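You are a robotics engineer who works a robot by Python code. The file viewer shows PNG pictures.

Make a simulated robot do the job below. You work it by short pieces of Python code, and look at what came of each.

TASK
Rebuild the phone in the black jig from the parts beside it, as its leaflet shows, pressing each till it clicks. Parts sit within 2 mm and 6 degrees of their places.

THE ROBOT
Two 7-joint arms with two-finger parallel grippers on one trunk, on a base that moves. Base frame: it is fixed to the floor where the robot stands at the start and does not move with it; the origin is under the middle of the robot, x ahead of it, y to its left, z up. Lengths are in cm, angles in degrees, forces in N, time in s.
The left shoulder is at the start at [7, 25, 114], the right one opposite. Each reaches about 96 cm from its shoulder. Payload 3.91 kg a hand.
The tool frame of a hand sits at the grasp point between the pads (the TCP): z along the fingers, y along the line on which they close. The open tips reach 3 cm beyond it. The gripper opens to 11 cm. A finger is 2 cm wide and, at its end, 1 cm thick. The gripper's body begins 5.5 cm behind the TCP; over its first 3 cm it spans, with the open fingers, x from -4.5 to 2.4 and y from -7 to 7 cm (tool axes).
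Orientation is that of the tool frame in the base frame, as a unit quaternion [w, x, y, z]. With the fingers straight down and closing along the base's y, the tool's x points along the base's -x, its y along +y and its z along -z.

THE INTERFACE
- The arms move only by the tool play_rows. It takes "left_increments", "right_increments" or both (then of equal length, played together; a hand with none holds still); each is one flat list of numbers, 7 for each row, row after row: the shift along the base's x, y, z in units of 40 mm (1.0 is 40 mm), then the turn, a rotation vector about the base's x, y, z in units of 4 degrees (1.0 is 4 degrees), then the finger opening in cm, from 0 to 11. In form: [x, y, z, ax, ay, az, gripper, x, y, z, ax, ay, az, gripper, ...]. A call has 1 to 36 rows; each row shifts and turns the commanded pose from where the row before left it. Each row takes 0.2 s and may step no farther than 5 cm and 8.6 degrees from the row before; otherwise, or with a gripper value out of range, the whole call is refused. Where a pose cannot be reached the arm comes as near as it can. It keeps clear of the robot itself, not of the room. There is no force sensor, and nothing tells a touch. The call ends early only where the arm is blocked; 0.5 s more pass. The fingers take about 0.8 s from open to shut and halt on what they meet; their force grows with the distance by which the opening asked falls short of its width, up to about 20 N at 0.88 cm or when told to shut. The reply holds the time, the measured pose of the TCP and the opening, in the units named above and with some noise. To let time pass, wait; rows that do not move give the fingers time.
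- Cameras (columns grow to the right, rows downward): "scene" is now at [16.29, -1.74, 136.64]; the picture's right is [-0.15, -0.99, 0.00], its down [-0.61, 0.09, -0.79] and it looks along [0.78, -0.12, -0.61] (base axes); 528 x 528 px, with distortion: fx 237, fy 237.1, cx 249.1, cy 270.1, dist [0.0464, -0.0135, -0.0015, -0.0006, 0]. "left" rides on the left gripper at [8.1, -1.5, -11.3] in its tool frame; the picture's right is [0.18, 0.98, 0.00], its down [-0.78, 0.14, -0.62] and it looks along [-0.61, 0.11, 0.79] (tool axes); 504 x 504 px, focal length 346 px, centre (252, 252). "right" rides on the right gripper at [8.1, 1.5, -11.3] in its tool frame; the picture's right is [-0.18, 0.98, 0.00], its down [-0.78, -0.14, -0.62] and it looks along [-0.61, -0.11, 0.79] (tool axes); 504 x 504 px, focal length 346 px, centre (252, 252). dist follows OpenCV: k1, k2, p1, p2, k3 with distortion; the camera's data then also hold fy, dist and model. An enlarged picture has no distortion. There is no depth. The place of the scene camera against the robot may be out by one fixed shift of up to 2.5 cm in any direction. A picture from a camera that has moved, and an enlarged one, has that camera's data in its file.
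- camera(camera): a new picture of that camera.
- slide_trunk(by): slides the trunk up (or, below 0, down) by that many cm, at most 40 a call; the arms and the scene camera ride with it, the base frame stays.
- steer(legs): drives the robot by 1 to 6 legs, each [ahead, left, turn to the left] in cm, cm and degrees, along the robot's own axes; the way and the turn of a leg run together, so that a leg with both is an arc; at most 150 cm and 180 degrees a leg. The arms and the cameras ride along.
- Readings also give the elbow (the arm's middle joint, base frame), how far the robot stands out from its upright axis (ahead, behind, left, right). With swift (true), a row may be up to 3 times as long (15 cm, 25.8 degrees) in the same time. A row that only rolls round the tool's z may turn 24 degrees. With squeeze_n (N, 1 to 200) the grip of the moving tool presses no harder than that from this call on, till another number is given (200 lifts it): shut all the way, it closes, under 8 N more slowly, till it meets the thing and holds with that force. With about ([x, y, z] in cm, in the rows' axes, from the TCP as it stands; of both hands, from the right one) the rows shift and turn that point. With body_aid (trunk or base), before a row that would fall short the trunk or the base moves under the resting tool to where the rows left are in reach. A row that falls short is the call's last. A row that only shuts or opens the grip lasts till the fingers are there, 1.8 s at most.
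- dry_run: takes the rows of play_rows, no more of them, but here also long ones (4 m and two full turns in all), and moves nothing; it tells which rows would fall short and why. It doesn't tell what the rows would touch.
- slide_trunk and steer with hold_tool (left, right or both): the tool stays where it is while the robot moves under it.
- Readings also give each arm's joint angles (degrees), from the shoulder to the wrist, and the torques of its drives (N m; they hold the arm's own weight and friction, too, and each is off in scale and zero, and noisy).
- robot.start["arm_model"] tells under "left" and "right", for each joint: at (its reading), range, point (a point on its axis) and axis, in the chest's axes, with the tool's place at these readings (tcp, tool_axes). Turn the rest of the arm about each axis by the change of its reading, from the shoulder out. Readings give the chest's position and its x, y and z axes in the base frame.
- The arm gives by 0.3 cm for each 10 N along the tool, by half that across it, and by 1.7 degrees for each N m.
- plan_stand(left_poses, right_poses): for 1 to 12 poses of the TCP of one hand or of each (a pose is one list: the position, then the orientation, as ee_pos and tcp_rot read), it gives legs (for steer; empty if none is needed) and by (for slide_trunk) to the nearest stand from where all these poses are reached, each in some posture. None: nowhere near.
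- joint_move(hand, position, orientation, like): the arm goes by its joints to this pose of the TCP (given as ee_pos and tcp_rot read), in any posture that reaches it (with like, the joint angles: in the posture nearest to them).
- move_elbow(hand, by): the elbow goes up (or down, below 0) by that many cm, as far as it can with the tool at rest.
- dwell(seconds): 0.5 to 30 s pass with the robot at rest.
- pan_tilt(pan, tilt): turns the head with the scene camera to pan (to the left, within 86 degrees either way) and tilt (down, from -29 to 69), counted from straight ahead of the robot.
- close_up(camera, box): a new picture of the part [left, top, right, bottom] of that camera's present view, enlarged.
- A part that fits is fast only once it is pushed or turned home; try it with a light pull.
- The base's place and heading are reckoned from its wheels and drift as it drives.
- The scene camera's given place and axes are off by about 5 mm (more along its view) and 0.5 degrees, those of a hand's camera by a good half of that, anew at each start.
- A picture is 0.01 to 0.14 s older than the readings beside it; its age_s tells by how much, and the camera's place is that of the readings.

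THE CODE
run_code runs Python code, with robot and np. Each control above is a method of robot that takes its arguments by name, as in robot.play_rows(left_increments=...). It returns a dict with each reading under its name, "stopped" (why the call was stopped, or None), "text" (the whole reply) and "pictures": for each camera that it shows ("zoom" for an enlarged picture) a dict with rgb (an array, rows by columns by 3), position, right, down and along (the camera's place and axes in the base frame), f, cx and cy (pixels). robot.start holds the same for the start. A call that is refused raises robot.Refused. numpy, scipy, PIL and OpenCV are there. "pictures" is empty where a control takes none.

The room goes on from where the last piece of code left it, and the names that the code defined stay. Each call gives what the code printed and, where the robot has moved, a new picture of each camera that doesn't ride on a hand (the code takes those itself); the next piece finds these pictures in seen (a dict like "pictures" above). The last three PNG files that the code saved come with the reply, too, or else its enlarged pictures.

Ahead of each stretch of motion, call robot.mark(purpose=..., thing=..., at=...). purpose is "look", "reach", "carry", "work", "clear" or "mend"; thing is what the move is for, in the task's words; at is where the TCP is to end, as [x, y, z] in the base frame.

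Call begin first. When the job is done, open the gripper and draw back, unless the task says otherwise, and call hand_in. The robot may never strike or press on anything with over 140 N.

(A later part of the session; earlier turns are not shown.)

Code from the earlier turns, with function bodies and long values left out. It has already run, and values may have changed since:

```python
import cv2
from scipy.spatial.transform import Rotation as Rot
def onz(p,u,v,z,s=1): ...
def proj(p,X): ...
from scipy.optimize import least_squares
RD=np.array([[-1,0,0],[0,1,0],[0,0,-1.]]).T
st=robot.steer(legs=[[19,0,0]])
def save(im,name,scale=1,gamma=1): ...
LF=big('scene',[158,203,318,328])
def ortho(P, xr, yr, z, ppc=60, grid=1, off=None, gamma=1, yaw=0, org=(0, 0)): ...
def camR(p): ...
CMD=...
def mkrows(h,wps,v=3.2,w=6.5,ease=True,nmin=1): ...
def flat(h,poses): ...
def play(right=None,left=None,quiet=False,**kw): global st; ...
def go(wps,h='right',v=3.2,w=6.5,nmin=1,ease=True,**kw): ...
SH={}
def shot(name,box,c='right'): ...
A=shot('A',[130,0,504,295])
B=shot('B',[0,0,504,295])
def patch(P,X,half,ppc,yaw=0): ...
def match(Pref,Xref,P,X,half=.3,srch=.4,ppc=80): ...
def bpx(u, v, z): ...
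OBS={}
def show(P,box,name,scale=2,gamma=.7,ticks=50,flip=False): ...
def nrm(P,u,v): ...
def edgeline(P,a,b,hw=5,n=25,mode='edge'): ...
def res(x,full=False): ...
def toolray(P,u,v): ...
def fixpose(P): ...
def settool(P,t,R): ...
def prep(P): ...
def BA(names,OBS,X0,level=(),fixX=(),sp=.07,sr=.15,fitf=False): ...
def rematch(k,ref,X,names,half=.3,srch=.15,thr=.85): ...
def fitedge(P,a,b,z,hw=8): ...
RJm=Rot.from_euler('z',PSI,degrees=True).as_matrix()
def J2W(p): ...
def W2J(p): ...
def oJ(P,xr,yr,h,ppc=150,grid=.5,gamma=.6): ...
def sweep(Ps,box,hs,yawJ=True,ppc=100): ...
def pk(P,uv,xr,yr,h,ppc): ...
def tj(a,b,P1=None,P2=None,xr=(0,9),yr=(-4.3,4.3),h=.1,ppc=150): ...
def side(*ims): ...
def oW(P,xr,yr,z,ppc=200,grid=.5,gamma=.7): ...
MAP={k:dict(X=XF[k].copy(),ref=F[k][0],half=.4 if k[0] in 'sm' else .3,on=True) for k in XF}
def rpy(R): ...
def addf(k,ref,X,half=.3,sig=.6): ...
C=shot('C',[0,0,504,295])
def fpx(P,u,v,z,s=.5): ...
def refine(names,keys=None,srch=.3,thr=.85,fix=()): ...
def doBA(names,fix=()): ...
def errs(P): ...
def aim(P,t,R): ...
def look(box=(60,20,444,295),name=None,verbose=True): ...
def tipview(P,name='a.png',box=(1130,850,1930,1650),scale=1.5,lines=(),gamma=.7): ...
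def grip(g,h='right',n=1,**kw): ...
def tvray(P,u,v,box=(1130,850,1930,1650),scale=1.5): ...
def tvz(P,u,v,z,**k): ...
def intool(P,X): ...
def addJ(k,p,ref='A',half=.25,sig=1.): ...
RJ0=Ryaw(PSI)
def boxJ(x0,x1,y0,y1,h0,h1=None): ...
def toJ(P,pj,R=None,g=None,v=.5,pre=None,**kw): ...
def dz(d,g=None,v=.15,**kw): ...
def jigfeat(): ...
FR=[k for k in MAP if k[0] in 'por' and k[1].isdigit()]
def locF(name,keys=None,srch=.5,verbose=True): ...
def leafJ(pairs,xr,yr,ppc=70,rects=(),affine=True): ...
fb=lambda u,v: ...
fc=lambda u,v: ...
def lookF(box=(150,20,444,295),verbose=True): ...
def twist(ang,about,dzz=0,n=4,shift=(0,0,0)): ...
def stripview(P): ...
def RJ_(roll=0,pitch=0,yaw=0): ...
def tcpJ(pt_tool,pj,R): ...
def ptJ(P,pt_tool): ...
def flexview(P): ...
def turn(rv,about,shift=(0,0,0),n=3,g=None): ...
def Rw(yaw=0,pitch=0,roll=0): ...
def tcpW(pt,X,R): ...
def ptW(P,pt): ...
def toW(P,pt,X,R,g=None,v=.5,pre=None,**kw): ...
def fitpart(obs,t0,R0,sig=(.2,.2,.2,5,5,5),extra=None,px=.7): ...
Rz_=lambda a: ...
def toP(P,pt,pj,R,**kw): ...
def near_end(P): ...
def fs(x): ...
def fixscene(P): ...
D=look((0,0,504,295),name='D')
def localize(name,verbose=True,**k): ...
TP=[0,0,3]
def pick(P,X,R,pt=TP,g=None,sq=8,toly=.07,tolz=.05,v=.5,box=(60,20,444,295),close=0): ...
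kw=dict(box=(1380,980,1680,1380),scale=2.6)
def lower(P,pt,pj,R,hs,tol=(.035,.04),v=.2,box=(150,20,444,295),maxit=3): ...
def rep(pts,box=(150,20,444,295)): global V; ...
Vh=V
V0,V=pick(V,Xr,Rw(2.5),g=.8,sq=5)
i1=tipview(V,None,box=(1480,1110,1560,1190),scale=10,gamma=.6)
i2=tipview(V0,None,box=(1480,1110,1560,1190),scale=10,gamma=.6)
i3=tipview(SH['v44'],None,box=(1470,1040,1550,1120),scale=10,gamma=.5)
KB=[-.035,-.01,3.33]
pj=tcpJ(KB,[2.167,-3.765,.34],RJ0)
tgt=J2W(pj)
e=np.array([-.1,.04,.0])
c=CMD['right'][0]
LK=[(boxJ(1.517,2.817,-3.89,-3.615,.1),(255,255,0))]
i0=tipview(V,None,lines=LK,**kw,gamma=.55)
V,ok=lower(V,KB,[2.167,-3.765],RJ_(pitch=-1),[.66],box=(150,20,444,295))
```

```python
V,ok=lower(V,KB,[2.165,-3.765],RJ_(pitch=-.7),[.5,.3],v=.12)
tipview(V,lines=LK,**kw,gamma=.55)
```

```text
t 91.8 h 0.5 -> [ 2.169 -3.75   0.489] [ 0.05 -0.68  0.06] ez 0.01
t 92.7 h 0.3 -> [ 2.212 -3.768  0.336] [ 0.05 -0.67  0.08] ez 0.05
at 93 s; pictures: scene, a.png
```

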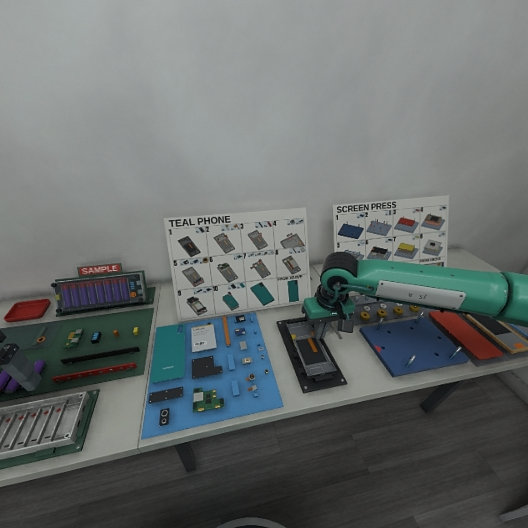

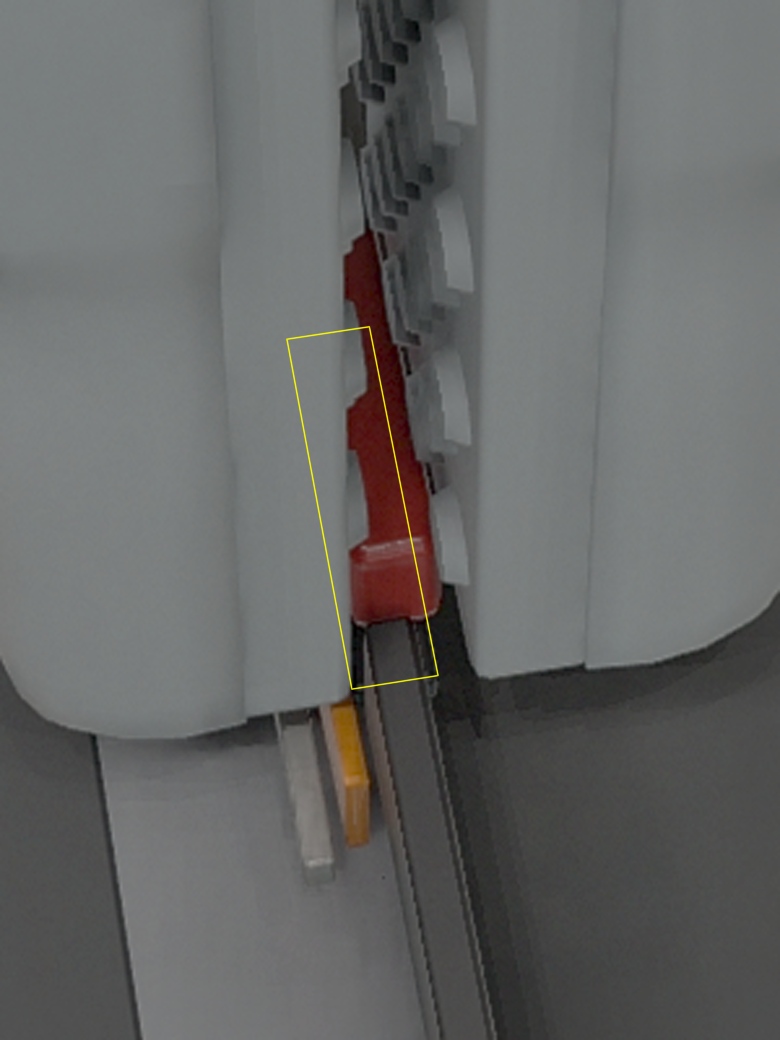

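```python
grip(.66)
V=lookF((150,20,444,295)); print(ptJ(V,TP),st['right_width'])
save(side(tipview(V,None,lines=LK,**kw,gamma=.55),oJ(V,(1,3.3),(-4.2,-3.3),.62,400,grid=.1,gamma=.55)),'a.png')
```

```text
right t 93.4 cmd [ 71.263 -26.118  85.399] err [-0.113  0.038 -0.039] rot [0.22 0.06 0.11] w 0.68
v65 frame: n 13 res 0.5 J [ 2.103 -3.77   3.59 ] rpy [ 0.07 -0.61  0.1 ] d prior [ 0.    0.1  -0.03 -0.03  0.09  0.12]
[ 2.134 -3.767  0.59 ] 0.68
at 93 s; pictures: scene, a.png
```

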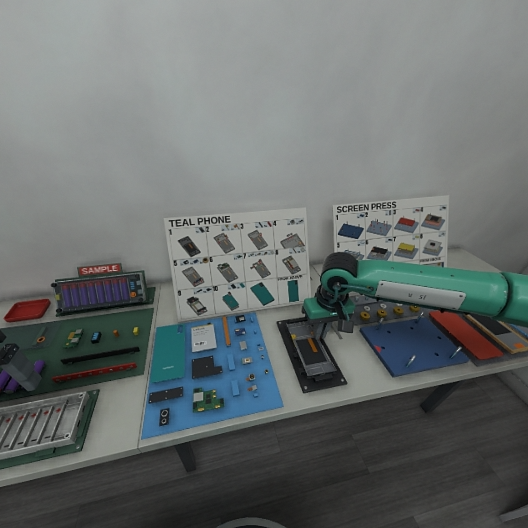

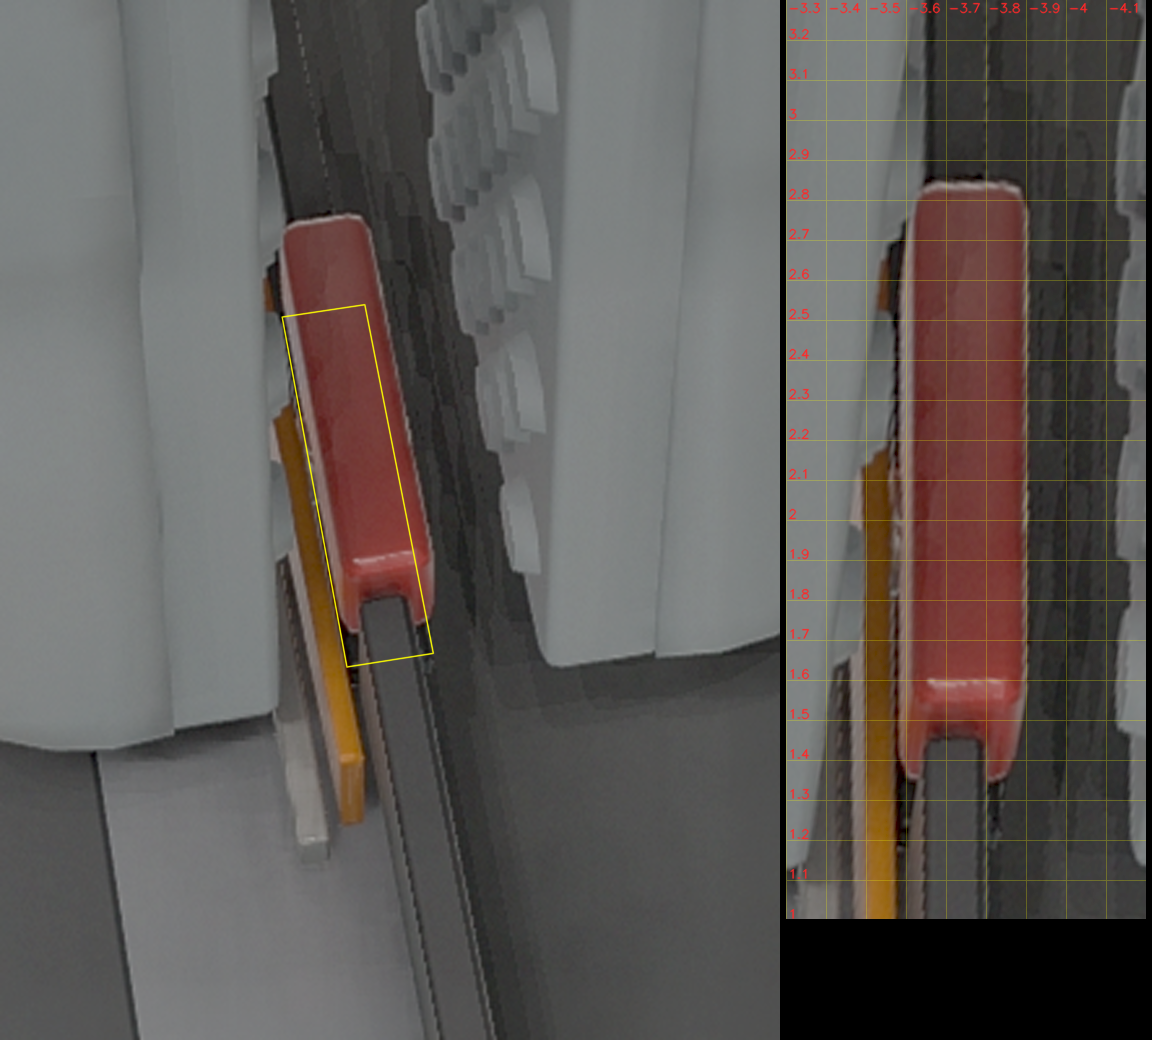

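```python
Rp=RJm@Rot.from_euler('XY',[-4.3,-18],degrees=True).as_matrix()@RD; PO=[.97,-2.7,3]; PI=[.97,3.3,3]
pj=tcpJ(PO,[2.05,-3.70,1.05],Rp); c=CMD['right'][0]; e=np.array([-.2,.06,0.]); Re=errs(V)[1]
robot.mark(purpose="work",thing="press the red power key home",at=J2W(pj-[0,0,.5]).round(2).tolist())
go([(c+[0,0,.7],None,.75),(J2W(pj)-e+[0,0,.2],Re.T@Rp,5.0),(J2W(pj)-e,None,5.0)],v=.9,w=4,squeeze_n=20)
V=lookF((60,20,444,295)); print(V['T'][0]-V['cmd'][0],ptJ(V,PO),ptJ(V,PI))
tipview(V,lines=LK,box=(1000,850,2050,1500),scale=1.2)
```

```text
right t 95.1 cmd [ 71.17  -23.073  85.772] err [-0.04   0.143 -0.052] rot [-0.05  0.01 -0.35] w 4.89
v66 frame: n 12 res 0.5 J [ 2.15  -0.663  4.028] rpy [ -4.71 -17.97   1.25] d prior [-0.02  0.1  -0.01  0.1   0.02  0.28]
[-0.101  0.173  0.036] [ 2.145 -3.601  1.095] [2.167 2.38  0.626]
at 95 s; pictures: scene, a.png
```

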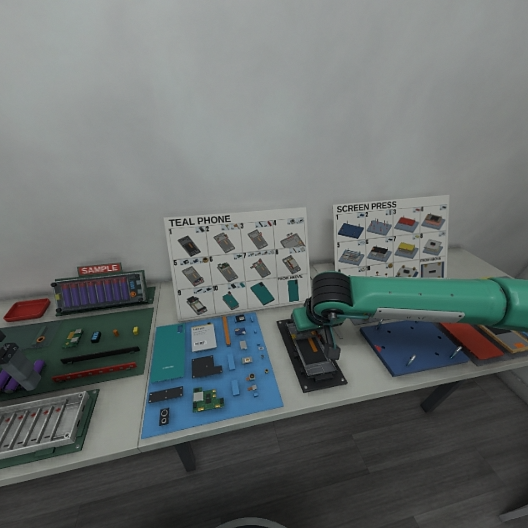

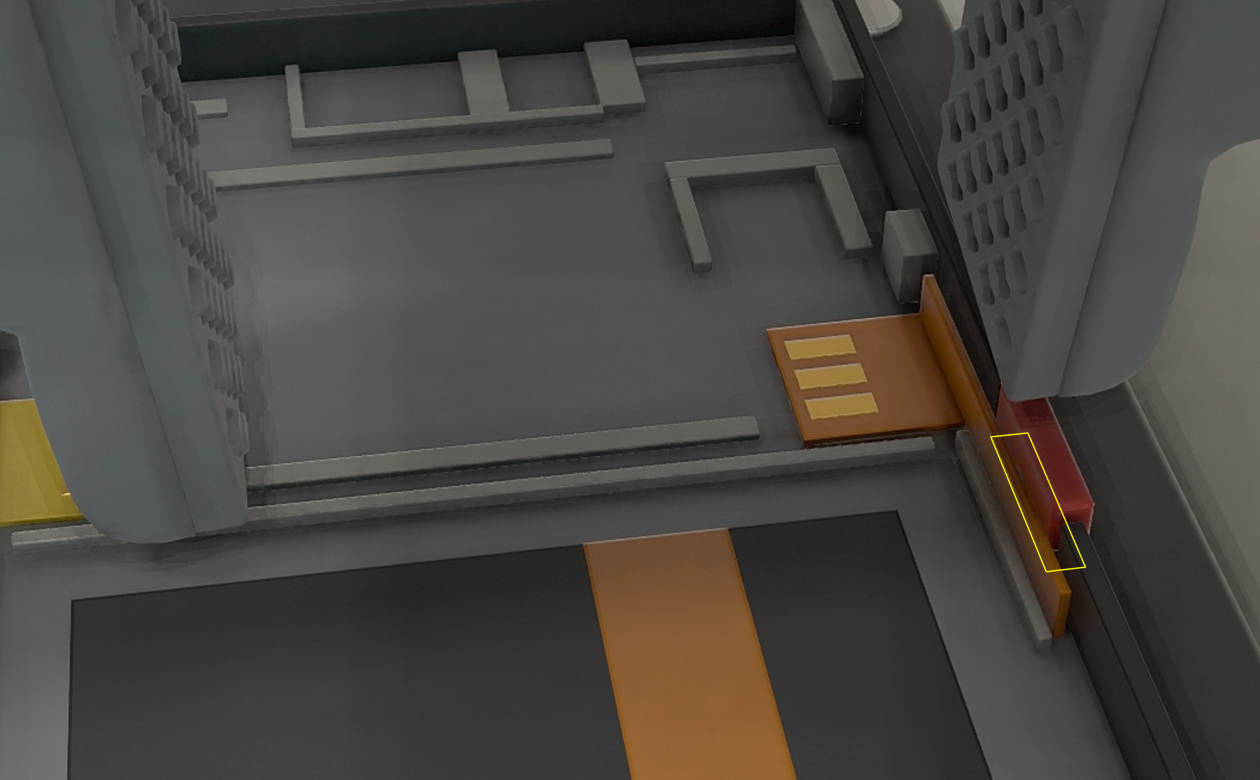

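```python
e0=.0
p1,R1_=aim(V,J2W(tcpJ(PO,[2.08,-3.73,.8],Rp)),Rp)
go([(p1,R1_,None),(p1+[0,0,-.8],None,None)],v=.2)
q=rep([PO,PI])
tipview(V,lines=LK,box=(1000,850,1600,1500),scale=1.6)
```

```text
right t 96.9 cmd [ 71.102 -23.215  84.686] err [-0.222  0.215  0.554] rot [-0.67 -0.35  0.08] w 4.88
96.9 F 20.3 [ 2.127 -3.704  0.625] [2.078 2.27  0.07 ] [ -5.59 -18.23   2.22] [11.47, 2.02, 3.86, 1.29, 0.48, -0.22, 0.21]
at 97 s; pictures: scene, a.png
```

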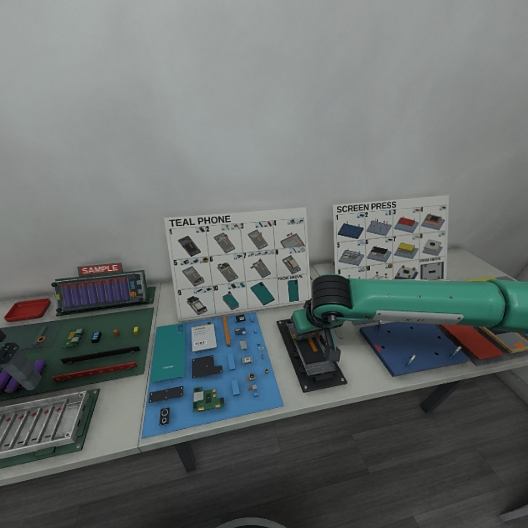

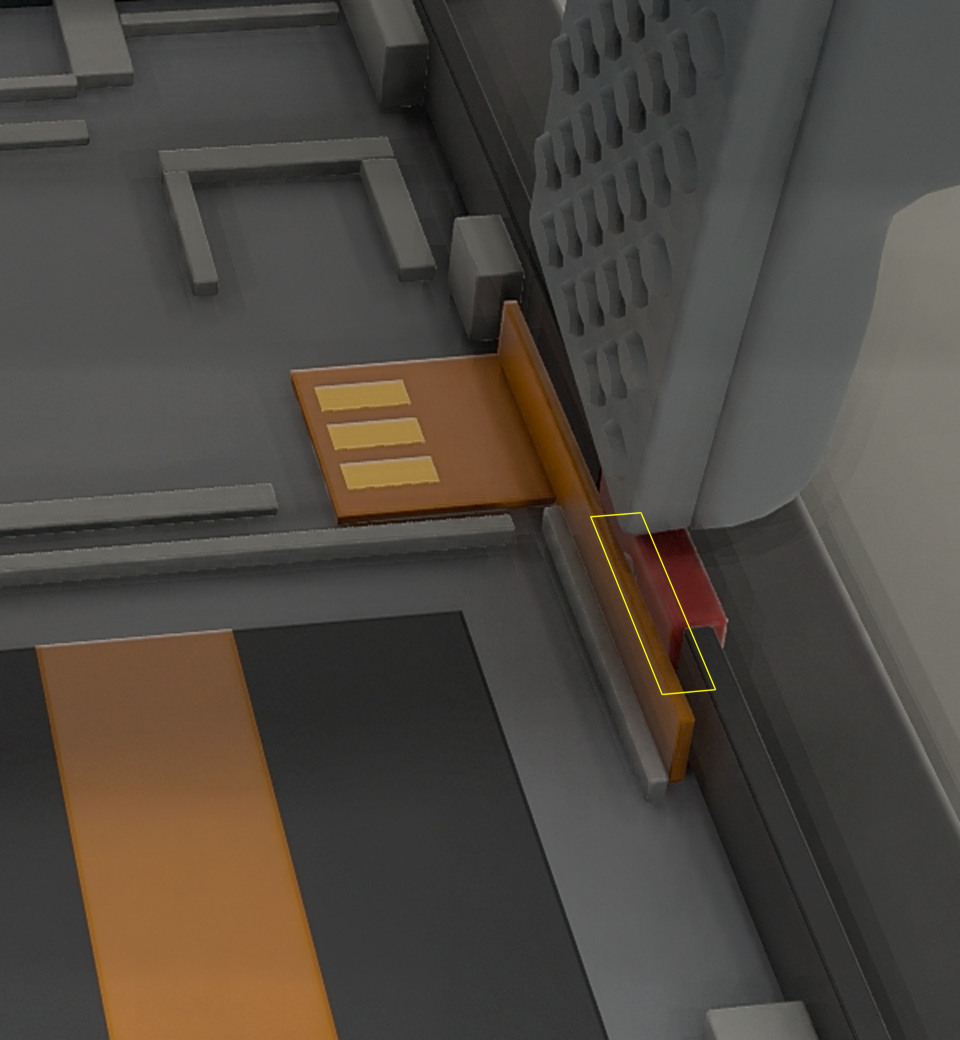

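```python
save(np.vstack([side(*[oW(P,(70,71.7),(-11,-9.1),80.54,230,grid=.2,gamma=.8) for P in(Vh,C,A,SH['v26'])]),side(*[oW(P,(67.3,69),(-10.8,-8.9),81.18,230,grid=.2,gamma=.8) for P in(B,C,A,SH['v26'])])]),'a.png')
for P in(Vh,B,C,A,SH['v26']): print(P['position'])
```

```text
[67.855 -8.524 96.969]
[ 59.541  -9.761 100.771]
[58.85  -0.283 97.133]
[ 59.336 -21.928 101.763]
[48.435 -2.171 93.385]
at 97 s; pictures: a.png
```

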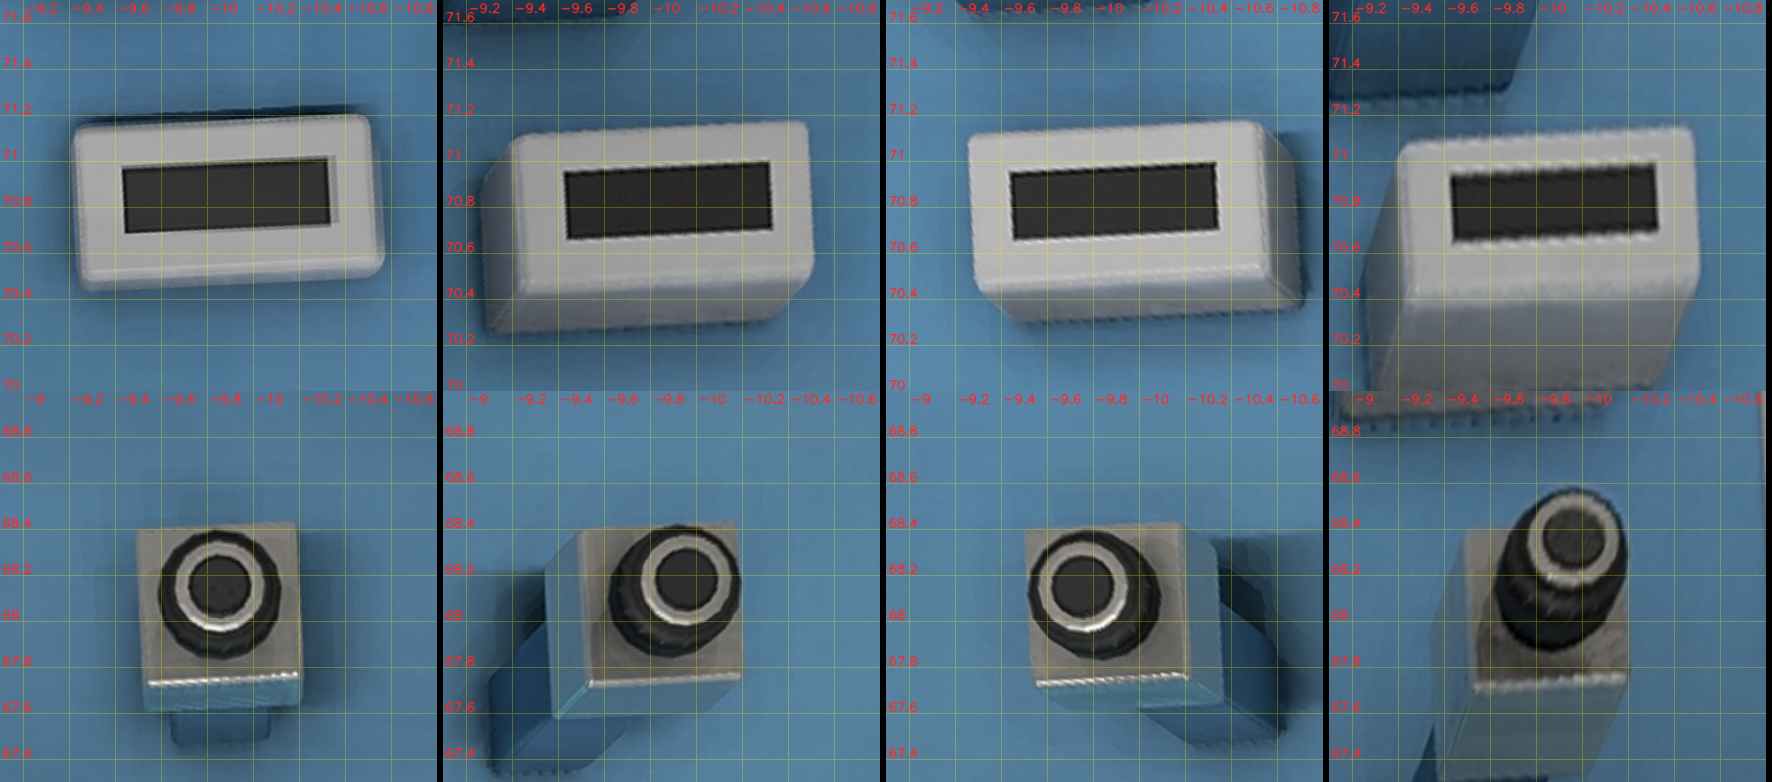

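```python
FE=[-.6,0,3]; Xe=np.array([70.83,-10.085,80.43]); Rg=Rw(2.7); tg_=tcpW(FE,Xe,Rg); c=CMD['right'][0]; e=np.array([-.12,.12,-.0])
robot.mark(purpose="clear",thing="red power key",at=(c+[0,0,1.7]).round(2).tolist())
go([(c+[0,0,1.7],None,None)],v=.9,ease=False,quiet=True)
Vk2=lookF((60,20,444,295),verbose=False)
robot.mark(purpose="reach",thing="earpiece",at=tg_.round(2).tolist())
go([(c+[0,3,3],Rw(2.7,-10,-2),3.5),(tg_-e+[0,-.7,3],Rg,1.9),(tg_-e+[0,0,1.3],None,1.9)],v=2.4)
V=look(); print(ptW(V,FE))
save(side(oJ(Vk2,(.8,3.3),(-4.3,-3.2),.52,300,grid=.1,gamma=.55),tipview(V,None,box=(1230,900,1830,1500),scale=1.25)),'a.png')
```

```text
right t 100.1 cmd [ 70.351 -10.233  84.73 ] err [-0.241  0.223 -0.14 ] rot [-0.11 -0.   -0.29] w 1.92
v69 n 12 res med 0.2 {'st2': 4.6} d prior [ 0.   -0.02  0.04 -0.03  0.01  0.13] 
  T [ 70.16  -10.011  84.719] rpy [-0.16  0.04  2.65] | T-cmd [-0.191  0.222 -0.011] [-0.16  0.03 -0.05]
[70.758 -9.992 81.718]
at 100 s; pictures: scene, a.png
```

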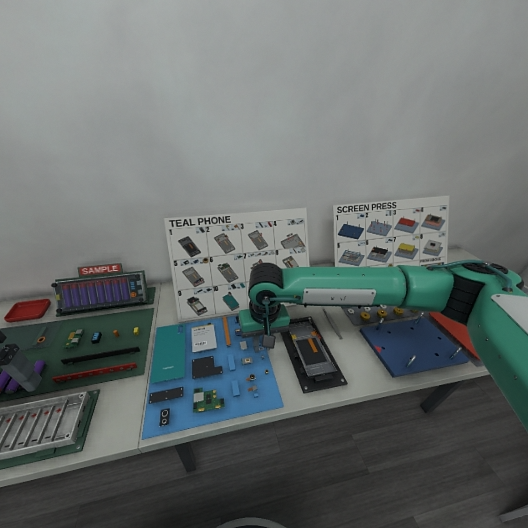

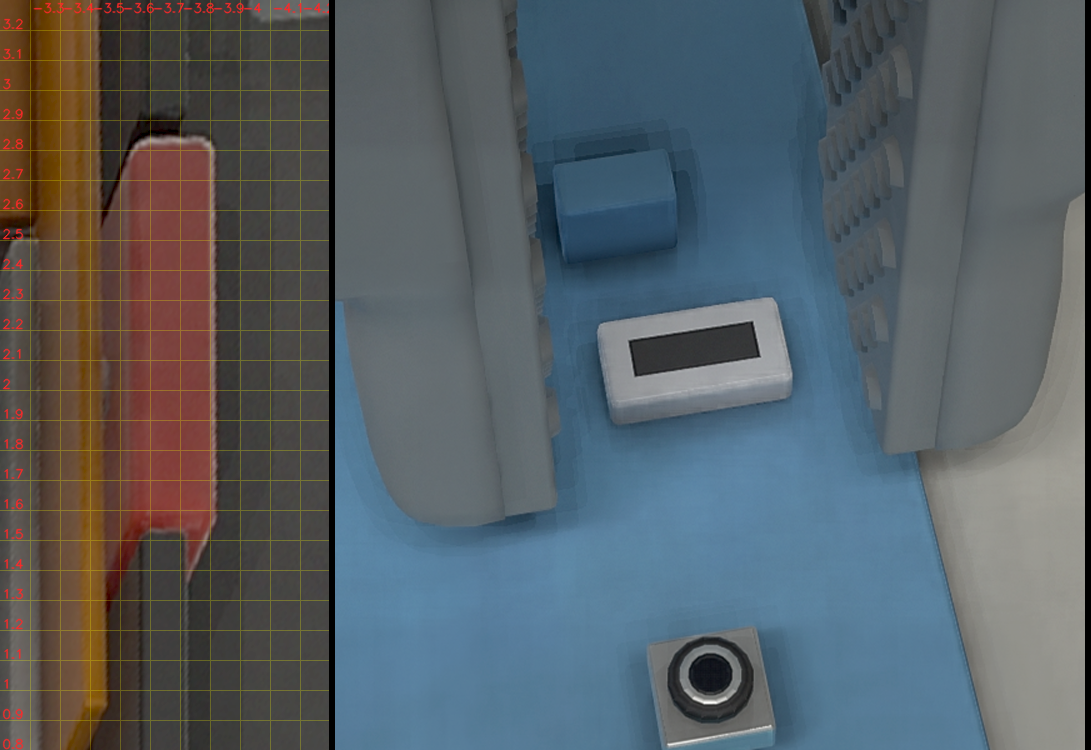

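```python
MAP['ear']['on']=False; MAP['st2']['on']=False
V0,V=pick(V,Xe,Rg,pt=FE,g=1.75,sq=10,toly=.1,tolz=.07)
def track(P0,X0,P1,hx,hy,yaw=0,ppc=120,X1=None,srch=.3):
    """place of a flat top face (centre X0 in P0) in P1, on the same level: returns centre, turn, scale"""
    def im(P,X,m): return cv2.GaussianBlur(ortho(P,(-hx-m,hx+m),(-hy-m,hy+m),X[2],ppc,0,yaw=yaw,org=X[:2]).astype(np.float32),(0,0),1.)
    X1=np.array(X0 if X1 is None else X1,float); T=im(P0,X0,0); I=im(P1,X1,srch); h_,w_=T.shape[:2]
    r=cv2.matchTemplate(I,T,cv2.TM_CCOEFF_NORMED); i,j=np.unravel_index(r.argmax(),r.shape)
    W=np.array([[1,0,j],[0,1,i]],np.float32)
    try: cc,W=cv2.findTransformECC(T.mean(2),I.mean(2),W,cv2.MOTION_AFFINE,(3,100,1e-6),None,1)
    except cv2.error: cc=-1
    c=W@np.array([(w_-1)/2,(h_-1)/2,1])-[(I.shape[1]-1)/2,(I.shape[0]-1)/2]
    d=Rz_(yaw)@np.array([-c[1]/ppc,-c[0]/ppc,0]); rot=-np.degrees(np.arctan2(W[1,0],W[0,0]))
    print('track ncc %.2f ecc %.2f'%(r.max(),cc),'shift',(X1+d-X0),'turn %.2f'%rot,'scale y %.3f x %.3f shear %.2f'%(np.hypot(W[0,0],W[1,0]),np.hypot(W[0,1],W[1,1]),np.degrees(np.arctan2(W[0,1],W[1,1]))-rot))
    return X1+d,yaw+rot
Xt=np.array([70.83,-10.085,80.55])
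track(Vh,Xt,V0,.28,.55,2.7); Xn,yw=track(Vh,Xt,V,.28,.55,2.7); print(intool(V,Xn),yw-rpy(V['T'][1])[2])
kw=dict(box=(1330,1000,1730,1400),scale=2)
save(side(tipview(V0,None,**kw),tipview(V,None,**kw)),'a.png')
```

```text
right t 101.4 cmd [ 70.421 -10.335  83.441] err [-0.151  0.155 -0.031] rot [-0.05  0.03 -0.23] w 1.87
at [ 70.837 -10.135  80.408] off [ 0.004 -0.05  -0.022] [0.09 0.1  2.67]
right t 101.9 cmd [ 70.421 -10.335  83.441] err [-0.101  0.135 -0.031] rot [-0.05  0.15 -0.23] w 1.25
v71 n 8 res med 0.2 {} d prior [-0.02  0.02 -0.   -0.01  0.04  0.05] 
  T [ 70.307 -10.197  83.418] rpy [0.14 0.2  2.68] | T-cmd [-0.114  0.139 -0.024] [-0.04  0.23 -0.07]
closed [ 70.896 -10.162  80.416]
track ncc 0.98 ecc 0.98 shift [-0.024  0.002  0.   ] turn 0.38 scale y 0.994 x 1.012 shear 0.03
track ncc 0.94 ecc 0.95 shift [ 0.149 -0.097  0.   ] turn -1.27 scale y 0.998 x 1.015 shear 0.88
[-0.681 -0.023  2.865] -1.2513452100753786
at 102 s; pictures: scene, a.png
```

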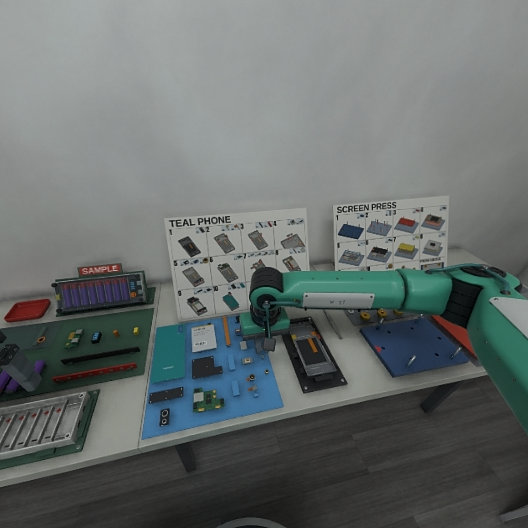

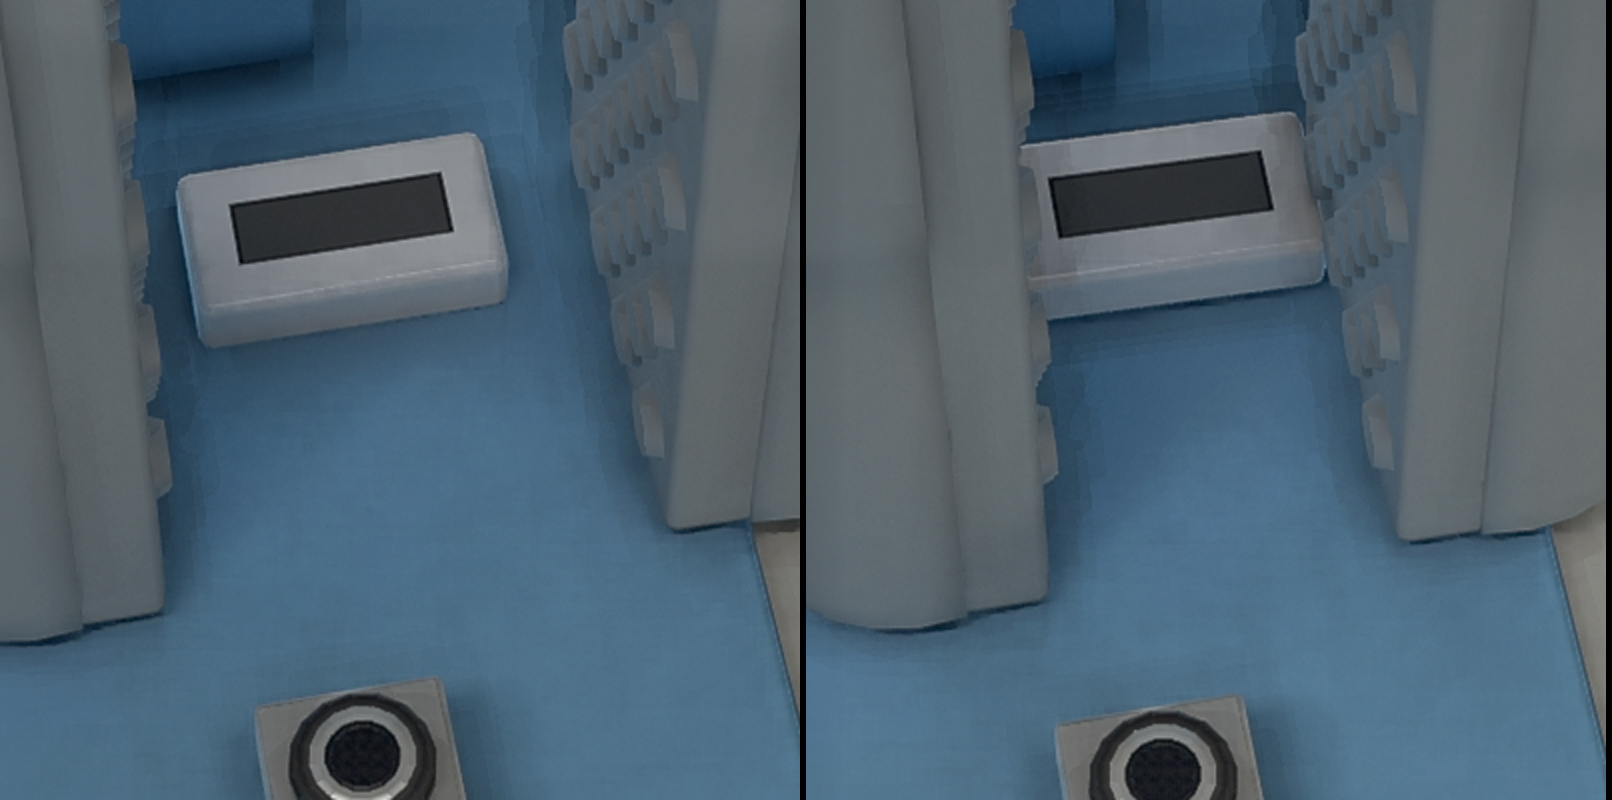

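```python
def edgepts(P,a,b,hw=4,n=20,t0=.12):
    g=cv2.GaussianBlur(P['rgb'].astype(np.float32),(0,0),.7); a=np.array(a,float); b=np.array(b,float)
    d=(b-a)/np.linalg.norm(b-a); nn=np.array([-d[1],d[0]]); s=np.arange(-hw-1,hw+1.01,.125); out=[]
    for t in np.linspace(t0,1-t0,n):
        c=a+t*(b-a); pr=0
        for k in(-1,0,1):
            q=c+k*d+s[:,None]*nn-.5; pr=pr+cv2.remap(g,q[None,:,0].astype(np.float32),q[None,:,1].astype(np.float32),cv2.INTER_CUBIC)[0]
        e=np.linalg.norm(pr[8:]-pr[:-8],axis=1); i=e.argmax(); w=np.clip(e-.6*e[i],0,None)*(np.abs(np.arange(len(e))-i)<14)
        out.append(c+(w@s[4:-4])/w.sum()*nn)
    return np.array(out)
def edges_model(P,t,R,segs,hw=4):
    return [edgepts(P,proj(P,t+R@np.array(a,float)),proj(P,t+R@np.array(b,float)),hw) for a,b in segs]
def refine_segs(P,t,R,segs,hw=5):
    """snap model segments (part frame, each level) onto the picture's edges"""
    out=[]
    for (a,b),pts in zip(segs,edges_model(P,t,R,segs,hw)):
        a=np.array(a,float); b=np.array(b,float); W=np.array([(onz(P,u,v,(t+R@a)[2])-t)@R for u,v in pts]); c=np.median(W,0); d=(b-a)/np.linalg.norm(b-a)
        nn=np.array([-d[1],d[0],0]); k=np.polyfit((W-a)@d,(W-a)@nn,1); L=np.linalg.norm(b-a)
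        out.append((a+nn*k[1],b+nn*(k[1]+k[0]*L)))
    return out
def fitedges(P,t0,R0,segs,sig=(.3,.3,.3,8,8,8),hws=(7,3),extra=None):
    t,R=t0,R0; x=np.zeros(6)
    for hw in hws:
        E=edges_model(P,t,R,segs,hw)
        def f(x):
            R=Rot.from_rotvec(np.radians(x[3:])).as_matrix()@R0; t=t0+x[:3]; r=[]
            for (a,b),pts in zip(segs,E):
                A_,B_=proj(P,t+R@np.array(a)),proj(P,t+R@np.array(b)); n=np.array([-(B_-A_)[1],(B_-A_)[0]]); n/=np.linalg.norm(n); r+=list((pts-A_)@n/.3)
            return np.r_[r,x/np.array(sig),extra(t,R) if extra else []]
        s=least_squares(f,x,loss='soft_l1'); x=s.x; R=Rot.from_rotvec(np.radians(x[3:])).as_matrix()@R0; t=t0+x[:3]
    sd=np.sqrt(np.diag(np.linalg.inv(s.jac.T@s.jac)))
    print('edges d',x.round(3),'sd',sd.round(3),'res %.2f'%(np.abs(s.fun[:20*len(segs)]).mean()*.3)); return t,R
def rect(x0,x1,y0,y1,z): return [((x0,y0,z),(x1,y0,z)),((x1,y0,z),(x1,y1,z)),((x1,y1,z),(x0,y1,z)),((x0,y1,z),(x0,y0,z))]
t0=Xt+[-.02,0,0]; R0=Rz_(2.7)
sg=refine_segs(V0,t0,R0,rect(-.14,.14,-.45,.45,0)); print(np.array(sg).round(3)[:,:,:2].tolist())
t1,R1_=fitedges(V,Xn,Rz_(2),sg); print(t1-t0,intool(V,t1),Rot.from_matrix(R1_@R0.T).as_euler('xyz',degrees=True))
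t2,R2_=fitedges(SH['v69'],t0,R0,sg)
```

```text
[[[-0.14, -0.448], [0.14, -0.448]], [[0.164, -0.45], [0.16, 0.45]], [[0.14, 0.448], [-0.14, 0.447]], [[-0.138, 0.45], [-0.135, -0.45]]]
edges d [-0.094  0.01   0.157  2.341  0.177  0.612] sd [0.014 0.001 0.023 0.568 0.313 0.338] res 0.04
[ 0.075 -0.087  0.157] [-0.588 -0.009  2.708] [ 2.34   0.193 -0.084]
edges d [ 0.003 -0.001 -0.003 -0.175  0.131 -0.103] sd [0.013 0.001 0.022 0.671 0.354 0.365] res 0.04
at 102 s; pictures: none, as the robot has not moved
```

```python
SH['Df']=dict(D); locF('Df'); SH['Af']=A
def addF(k,ref,pj,half=.25,others=(),thr=.8):
    addf(k,ref,J2W(pj),half,.8)
    if others:
        for it in range(2): refine([ref]+list(others),[k],srch=.15,thr=thr)
    if k not in FR: FR.append(k)
    print(k,W2J(MAP[k]['X']),{n:float(np.linalg.norm(proj(SH[n],MAP[k]['X'])-uv).round(1)) for n,uv in OBS[k].items()})
addF('fy','Df',[3.63,2.63,.08],.45,['v20','v53']); addF('fo','Df',[3.63,-2.6,.08],.45,['v40','v66'])
addF('r16','Df',[4.98,-1.95,.125],.22,['A','B']); addF('r17','Df',[4.98,-3.19,.125],.2,['A','B']); addF('r18','Df',[6.2,-3.25,.125],.2,['A','B']); addF('r19','Df',[7.05,1.05,.12],.2,['A','B']); addF('r20','Df',[7.15,-1.8,.125],.2,['A','B']); addF('r21','Df',[2.81,-3.15,.11],.17,['A','B']); addF('r22','Df',[2.81,3.15,.11],.17,['A','B'])
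EB=[-.588,.002,2.99]; pj=tcpJ(EB,[7.52,.30,.25],RJ0); tgt=J2W(pj); c=CMD['right'][0]; e=np.array([-.1,.06,0])
robot.mark(purpose="carry",thing="earpiece",at=tgt.round(2).tolist())
go([(c+[0,0,1.8],None,None),(c+[1,-2.5,3.2],None,None),(tgt-e+[-.6,1.3,1.7],RJ_(yaw=.1),None),(tgt-e+[0,0,.55],None,None)],v=2.4)
V=lookF((60,20,444,295)); print(V['T'][0]-V['cmd'][0],ptJ(V,EB))
LK=[(boxJ(7.17,7.87,-.35,.95,.14),(255,0,0))]
tipview(V,lines=LK,**kw)
```

```text
Df frame: n 10 res 0.7 J [9.867 6.867 6.523] rpy [-0.41 -0.08  0.13] d prior [-0.05 -0.05 -0.04 -0.15 -0.06  0.1 ]
fy [3.63 2.63 0.08] {'Df': 0.0}
fo [ 3.63 -2.6   0.08] {'Df': 0.0}
r16 [ 4.986 -1.968  0.094] {'Df': 0.0, 'B': 0.2}
r17 [ 4.979 -3.188  0.129] {'Df': 0.0, 'A': 0.8, 'B': 0.9}
r18 [ 6.2   -3.251  0.124] {'Df': 0.0, 'A': 0.3, 'B': 0.7}
r19 [7.052 1.047 0.112] {'Df': 0.0, 'A': 0.3, 'B': 0.5}
r20 [ 7.156 -1.81   0.108] {'Df': 0.0, 'A': 0.3, 'B': 0.2}
r21 [ 2.81 -3.15  0.11] {'Df': 0.0, 'A': 0.6, 'B': 1.1}
r22 [2.81 3.15 0.11] {'Df': 0.0}
right t 103.9 cmd [ 75.896 -21.76   85.57 ] err [-0.316  0.07  -0.08 ] rot [ 0.11  0.   -0.45] w 1.25
v72 frame: n 16 res 0.8 J [6.848 0.416 3.78 ] rpy [ 0.13 -0.1   0.05] d prior [ 0.09  0.09  0.01  0.06 -0.14  0.3 ]
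[-0.19   0.174 -0.01 ] [7.441 0.426 0.791]
at 104 s; pictures: scene, a.png
```

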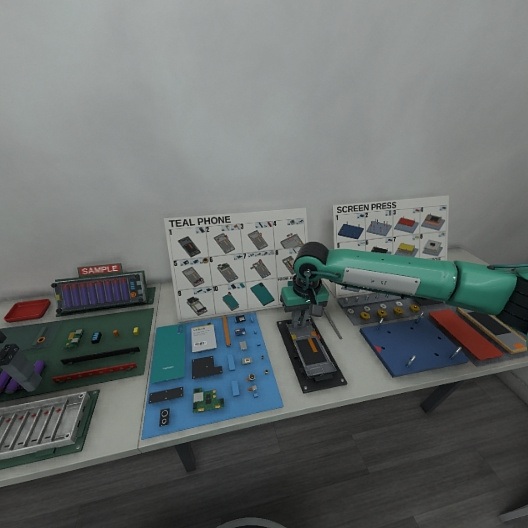

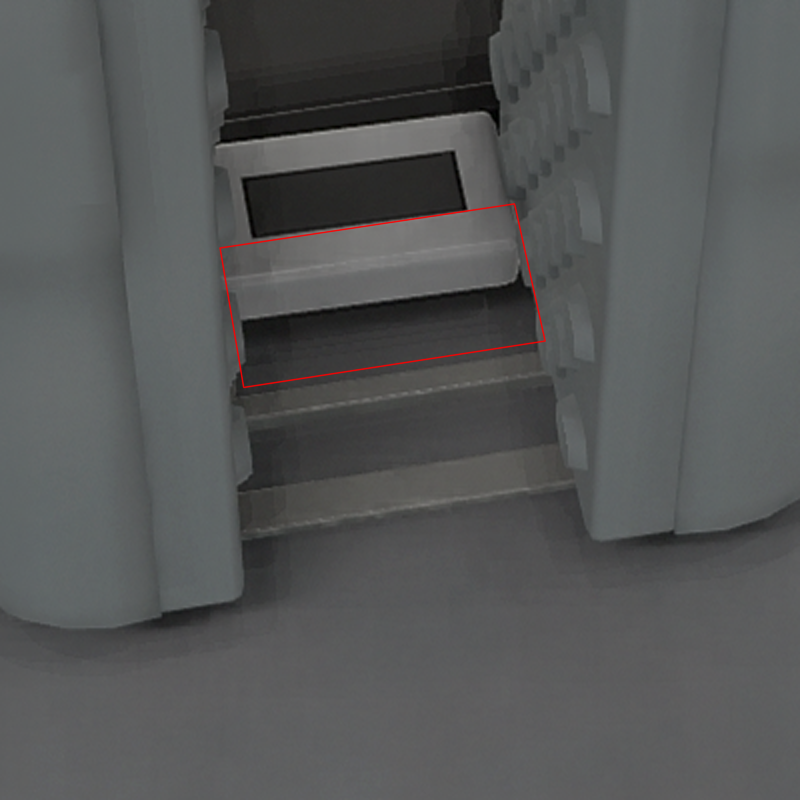

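```python
V,ok=lower(V,EB,[7.53,.30],RJ0,[.38,.17],v=.2,box=(100,20,404,295))
tipview(V,lines=LK,**kw)
```

```text
t 105.1 h 0.38 -> [7.545 0.32  0.387] [ 0.14 -0.14 -0.1 ] ez -0.00
t 105.9 h 0.17 -> [7.56  0.254 0.252] [-0.17  0.    0.22] ez 0.08
at 106 s; pictures: scene, a.png
```

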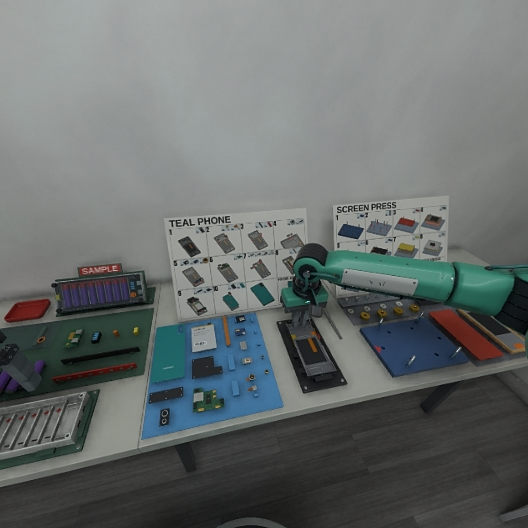

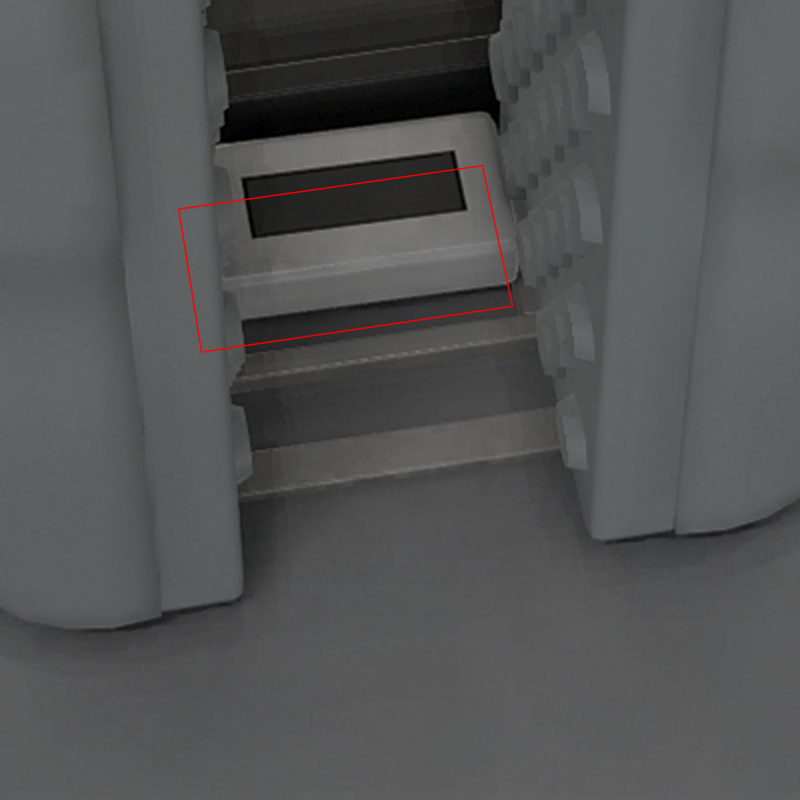

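```python
c=CMD['right'][0]
go([(c+RJm@[-.025,.05,.07],None,None)],quiet=True)
V=lookF((100,20,404,295),verbose=False); q=ptJ(V,EB); print(q,(V['T'][0]-V['cmd'][0]))
def partJ(P,t,R,sg,**k):
    t1,R1_=fitedges(P,t,R,sg,**k); print('part J',W2J(t1),Rot.from_matrix(RJm.T@R1_).as_euler('xyz',degrees=True).round(1)); return t1,R1_
if abs(q[1]-.3)<.035 and abs(q[0]-7.54)<.05:
    grip(1.7); V=lookF((100,20,404,295),verbose=False)
    te,Re_=partJ(V,J2W([7.54,.3,.42]),RJm,sg,hws=(10,4))
tipview(V,lines=LK,**kw)
```

```text
[7.56  0.255 0.248] [-0.122  0.101  0.004]
at 106 s; pictures: scene, a.png
```

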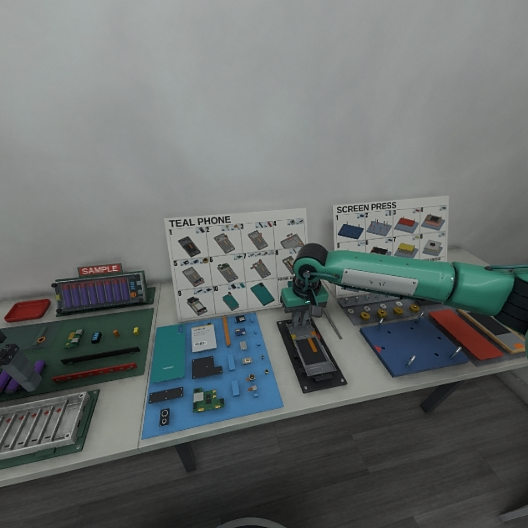

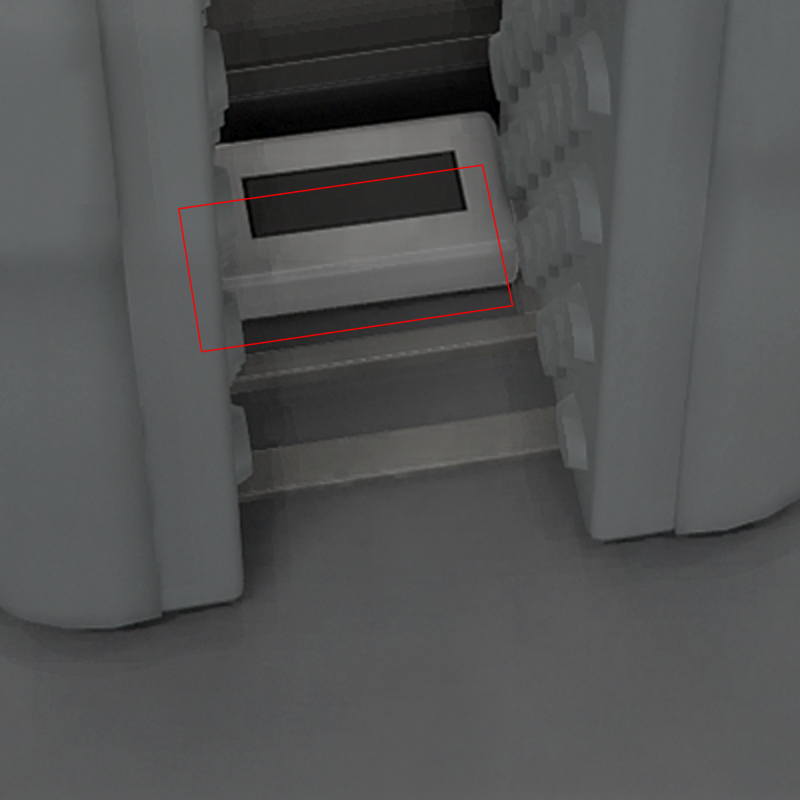

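```python
dz(.07,quiet=True)
V=lookF((100,20,404,295),verbose=False); q=ptJ(V,EB); print(q,(V['T'][0]-V['cmd'][0]))
if not(abs(q[1]-.3)<.03 and abs(q[0]-7.54)<.05):
    c=CMD['right'][0]; go([(c+RJm@[7.54-q[0],.3-q[1],0],None,None)],quiet=True)
    V=lookF((100,20,404,295),verbose=False); q=ptJ(V,EB); print(q,(V['T'][0]-V['cmd'][0]))
if abs(q[1]-.3)<.035 and abs(q[0]-7.54)<.05:
    grip(1.7); V=lookF((100,20,404,295),verbose=False)
    te,Re_=partJ(V,J2W([7.54,.3,.42]),RJm,sg,hws=(10,4))
tipview(V,lines=LK,**kw)
```

```text
[7.537 0.304 0.261] [-0.145  0.15  -0.053]
right t 107.4 cmd [ 75.962 -21.84   85.085] err [-0.142  0.23  -0.055] rot [-0.07 -0.02 -0.16] w 1.91
edges d [-0.015  0.009  0.058 -0.087 -0.207  0.142] sd [0.012 0.001 0.019 0.593 0.316 0.347] res 0.04
part J [7.525 0.309 0.478] [-0.1 -0.2  0.1]
at 107 s; pictures: scene, a.png
```

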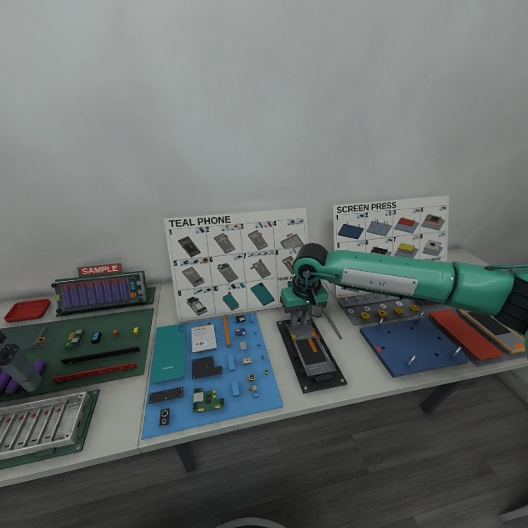

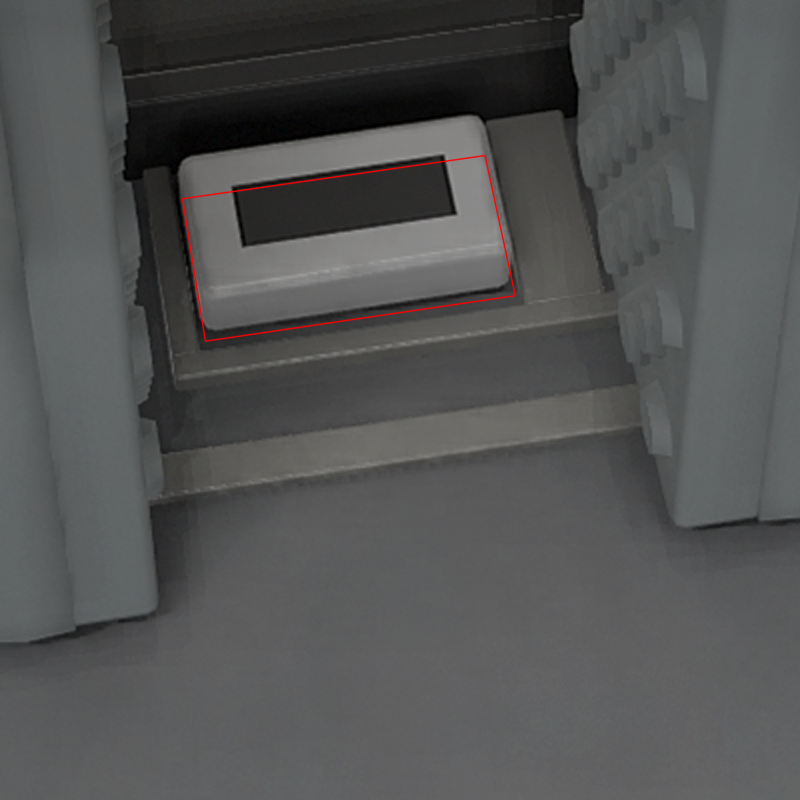

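```python
save(V['rgb'][::-1,::-1],'a.png',.7,.7)
print(LF['rgb'].shape)
save(LF['rgb'],'b.png',min(1,1900/LF['rgb'].shape[1]),.8)
print(sg)
```

```text
(749, 958, 3)
[(array([-0.14 , -0.448,  0.   ]), array([ 0.14 , -0.448,  0.   ])), (array([ 0.164, -0.45 ,  0.   ]), array([0.16, 0.45, 0.  ])), (array([0.14 , 0.448, 0.   ]), array([-0.14 ,  0.447,  0.   ])), (array([-0.138,  0.45 ,  0.   ]), array([-0.135, -0.45 ,  0.   ]))]
at 107 s; pictures: a.png, b.png
```

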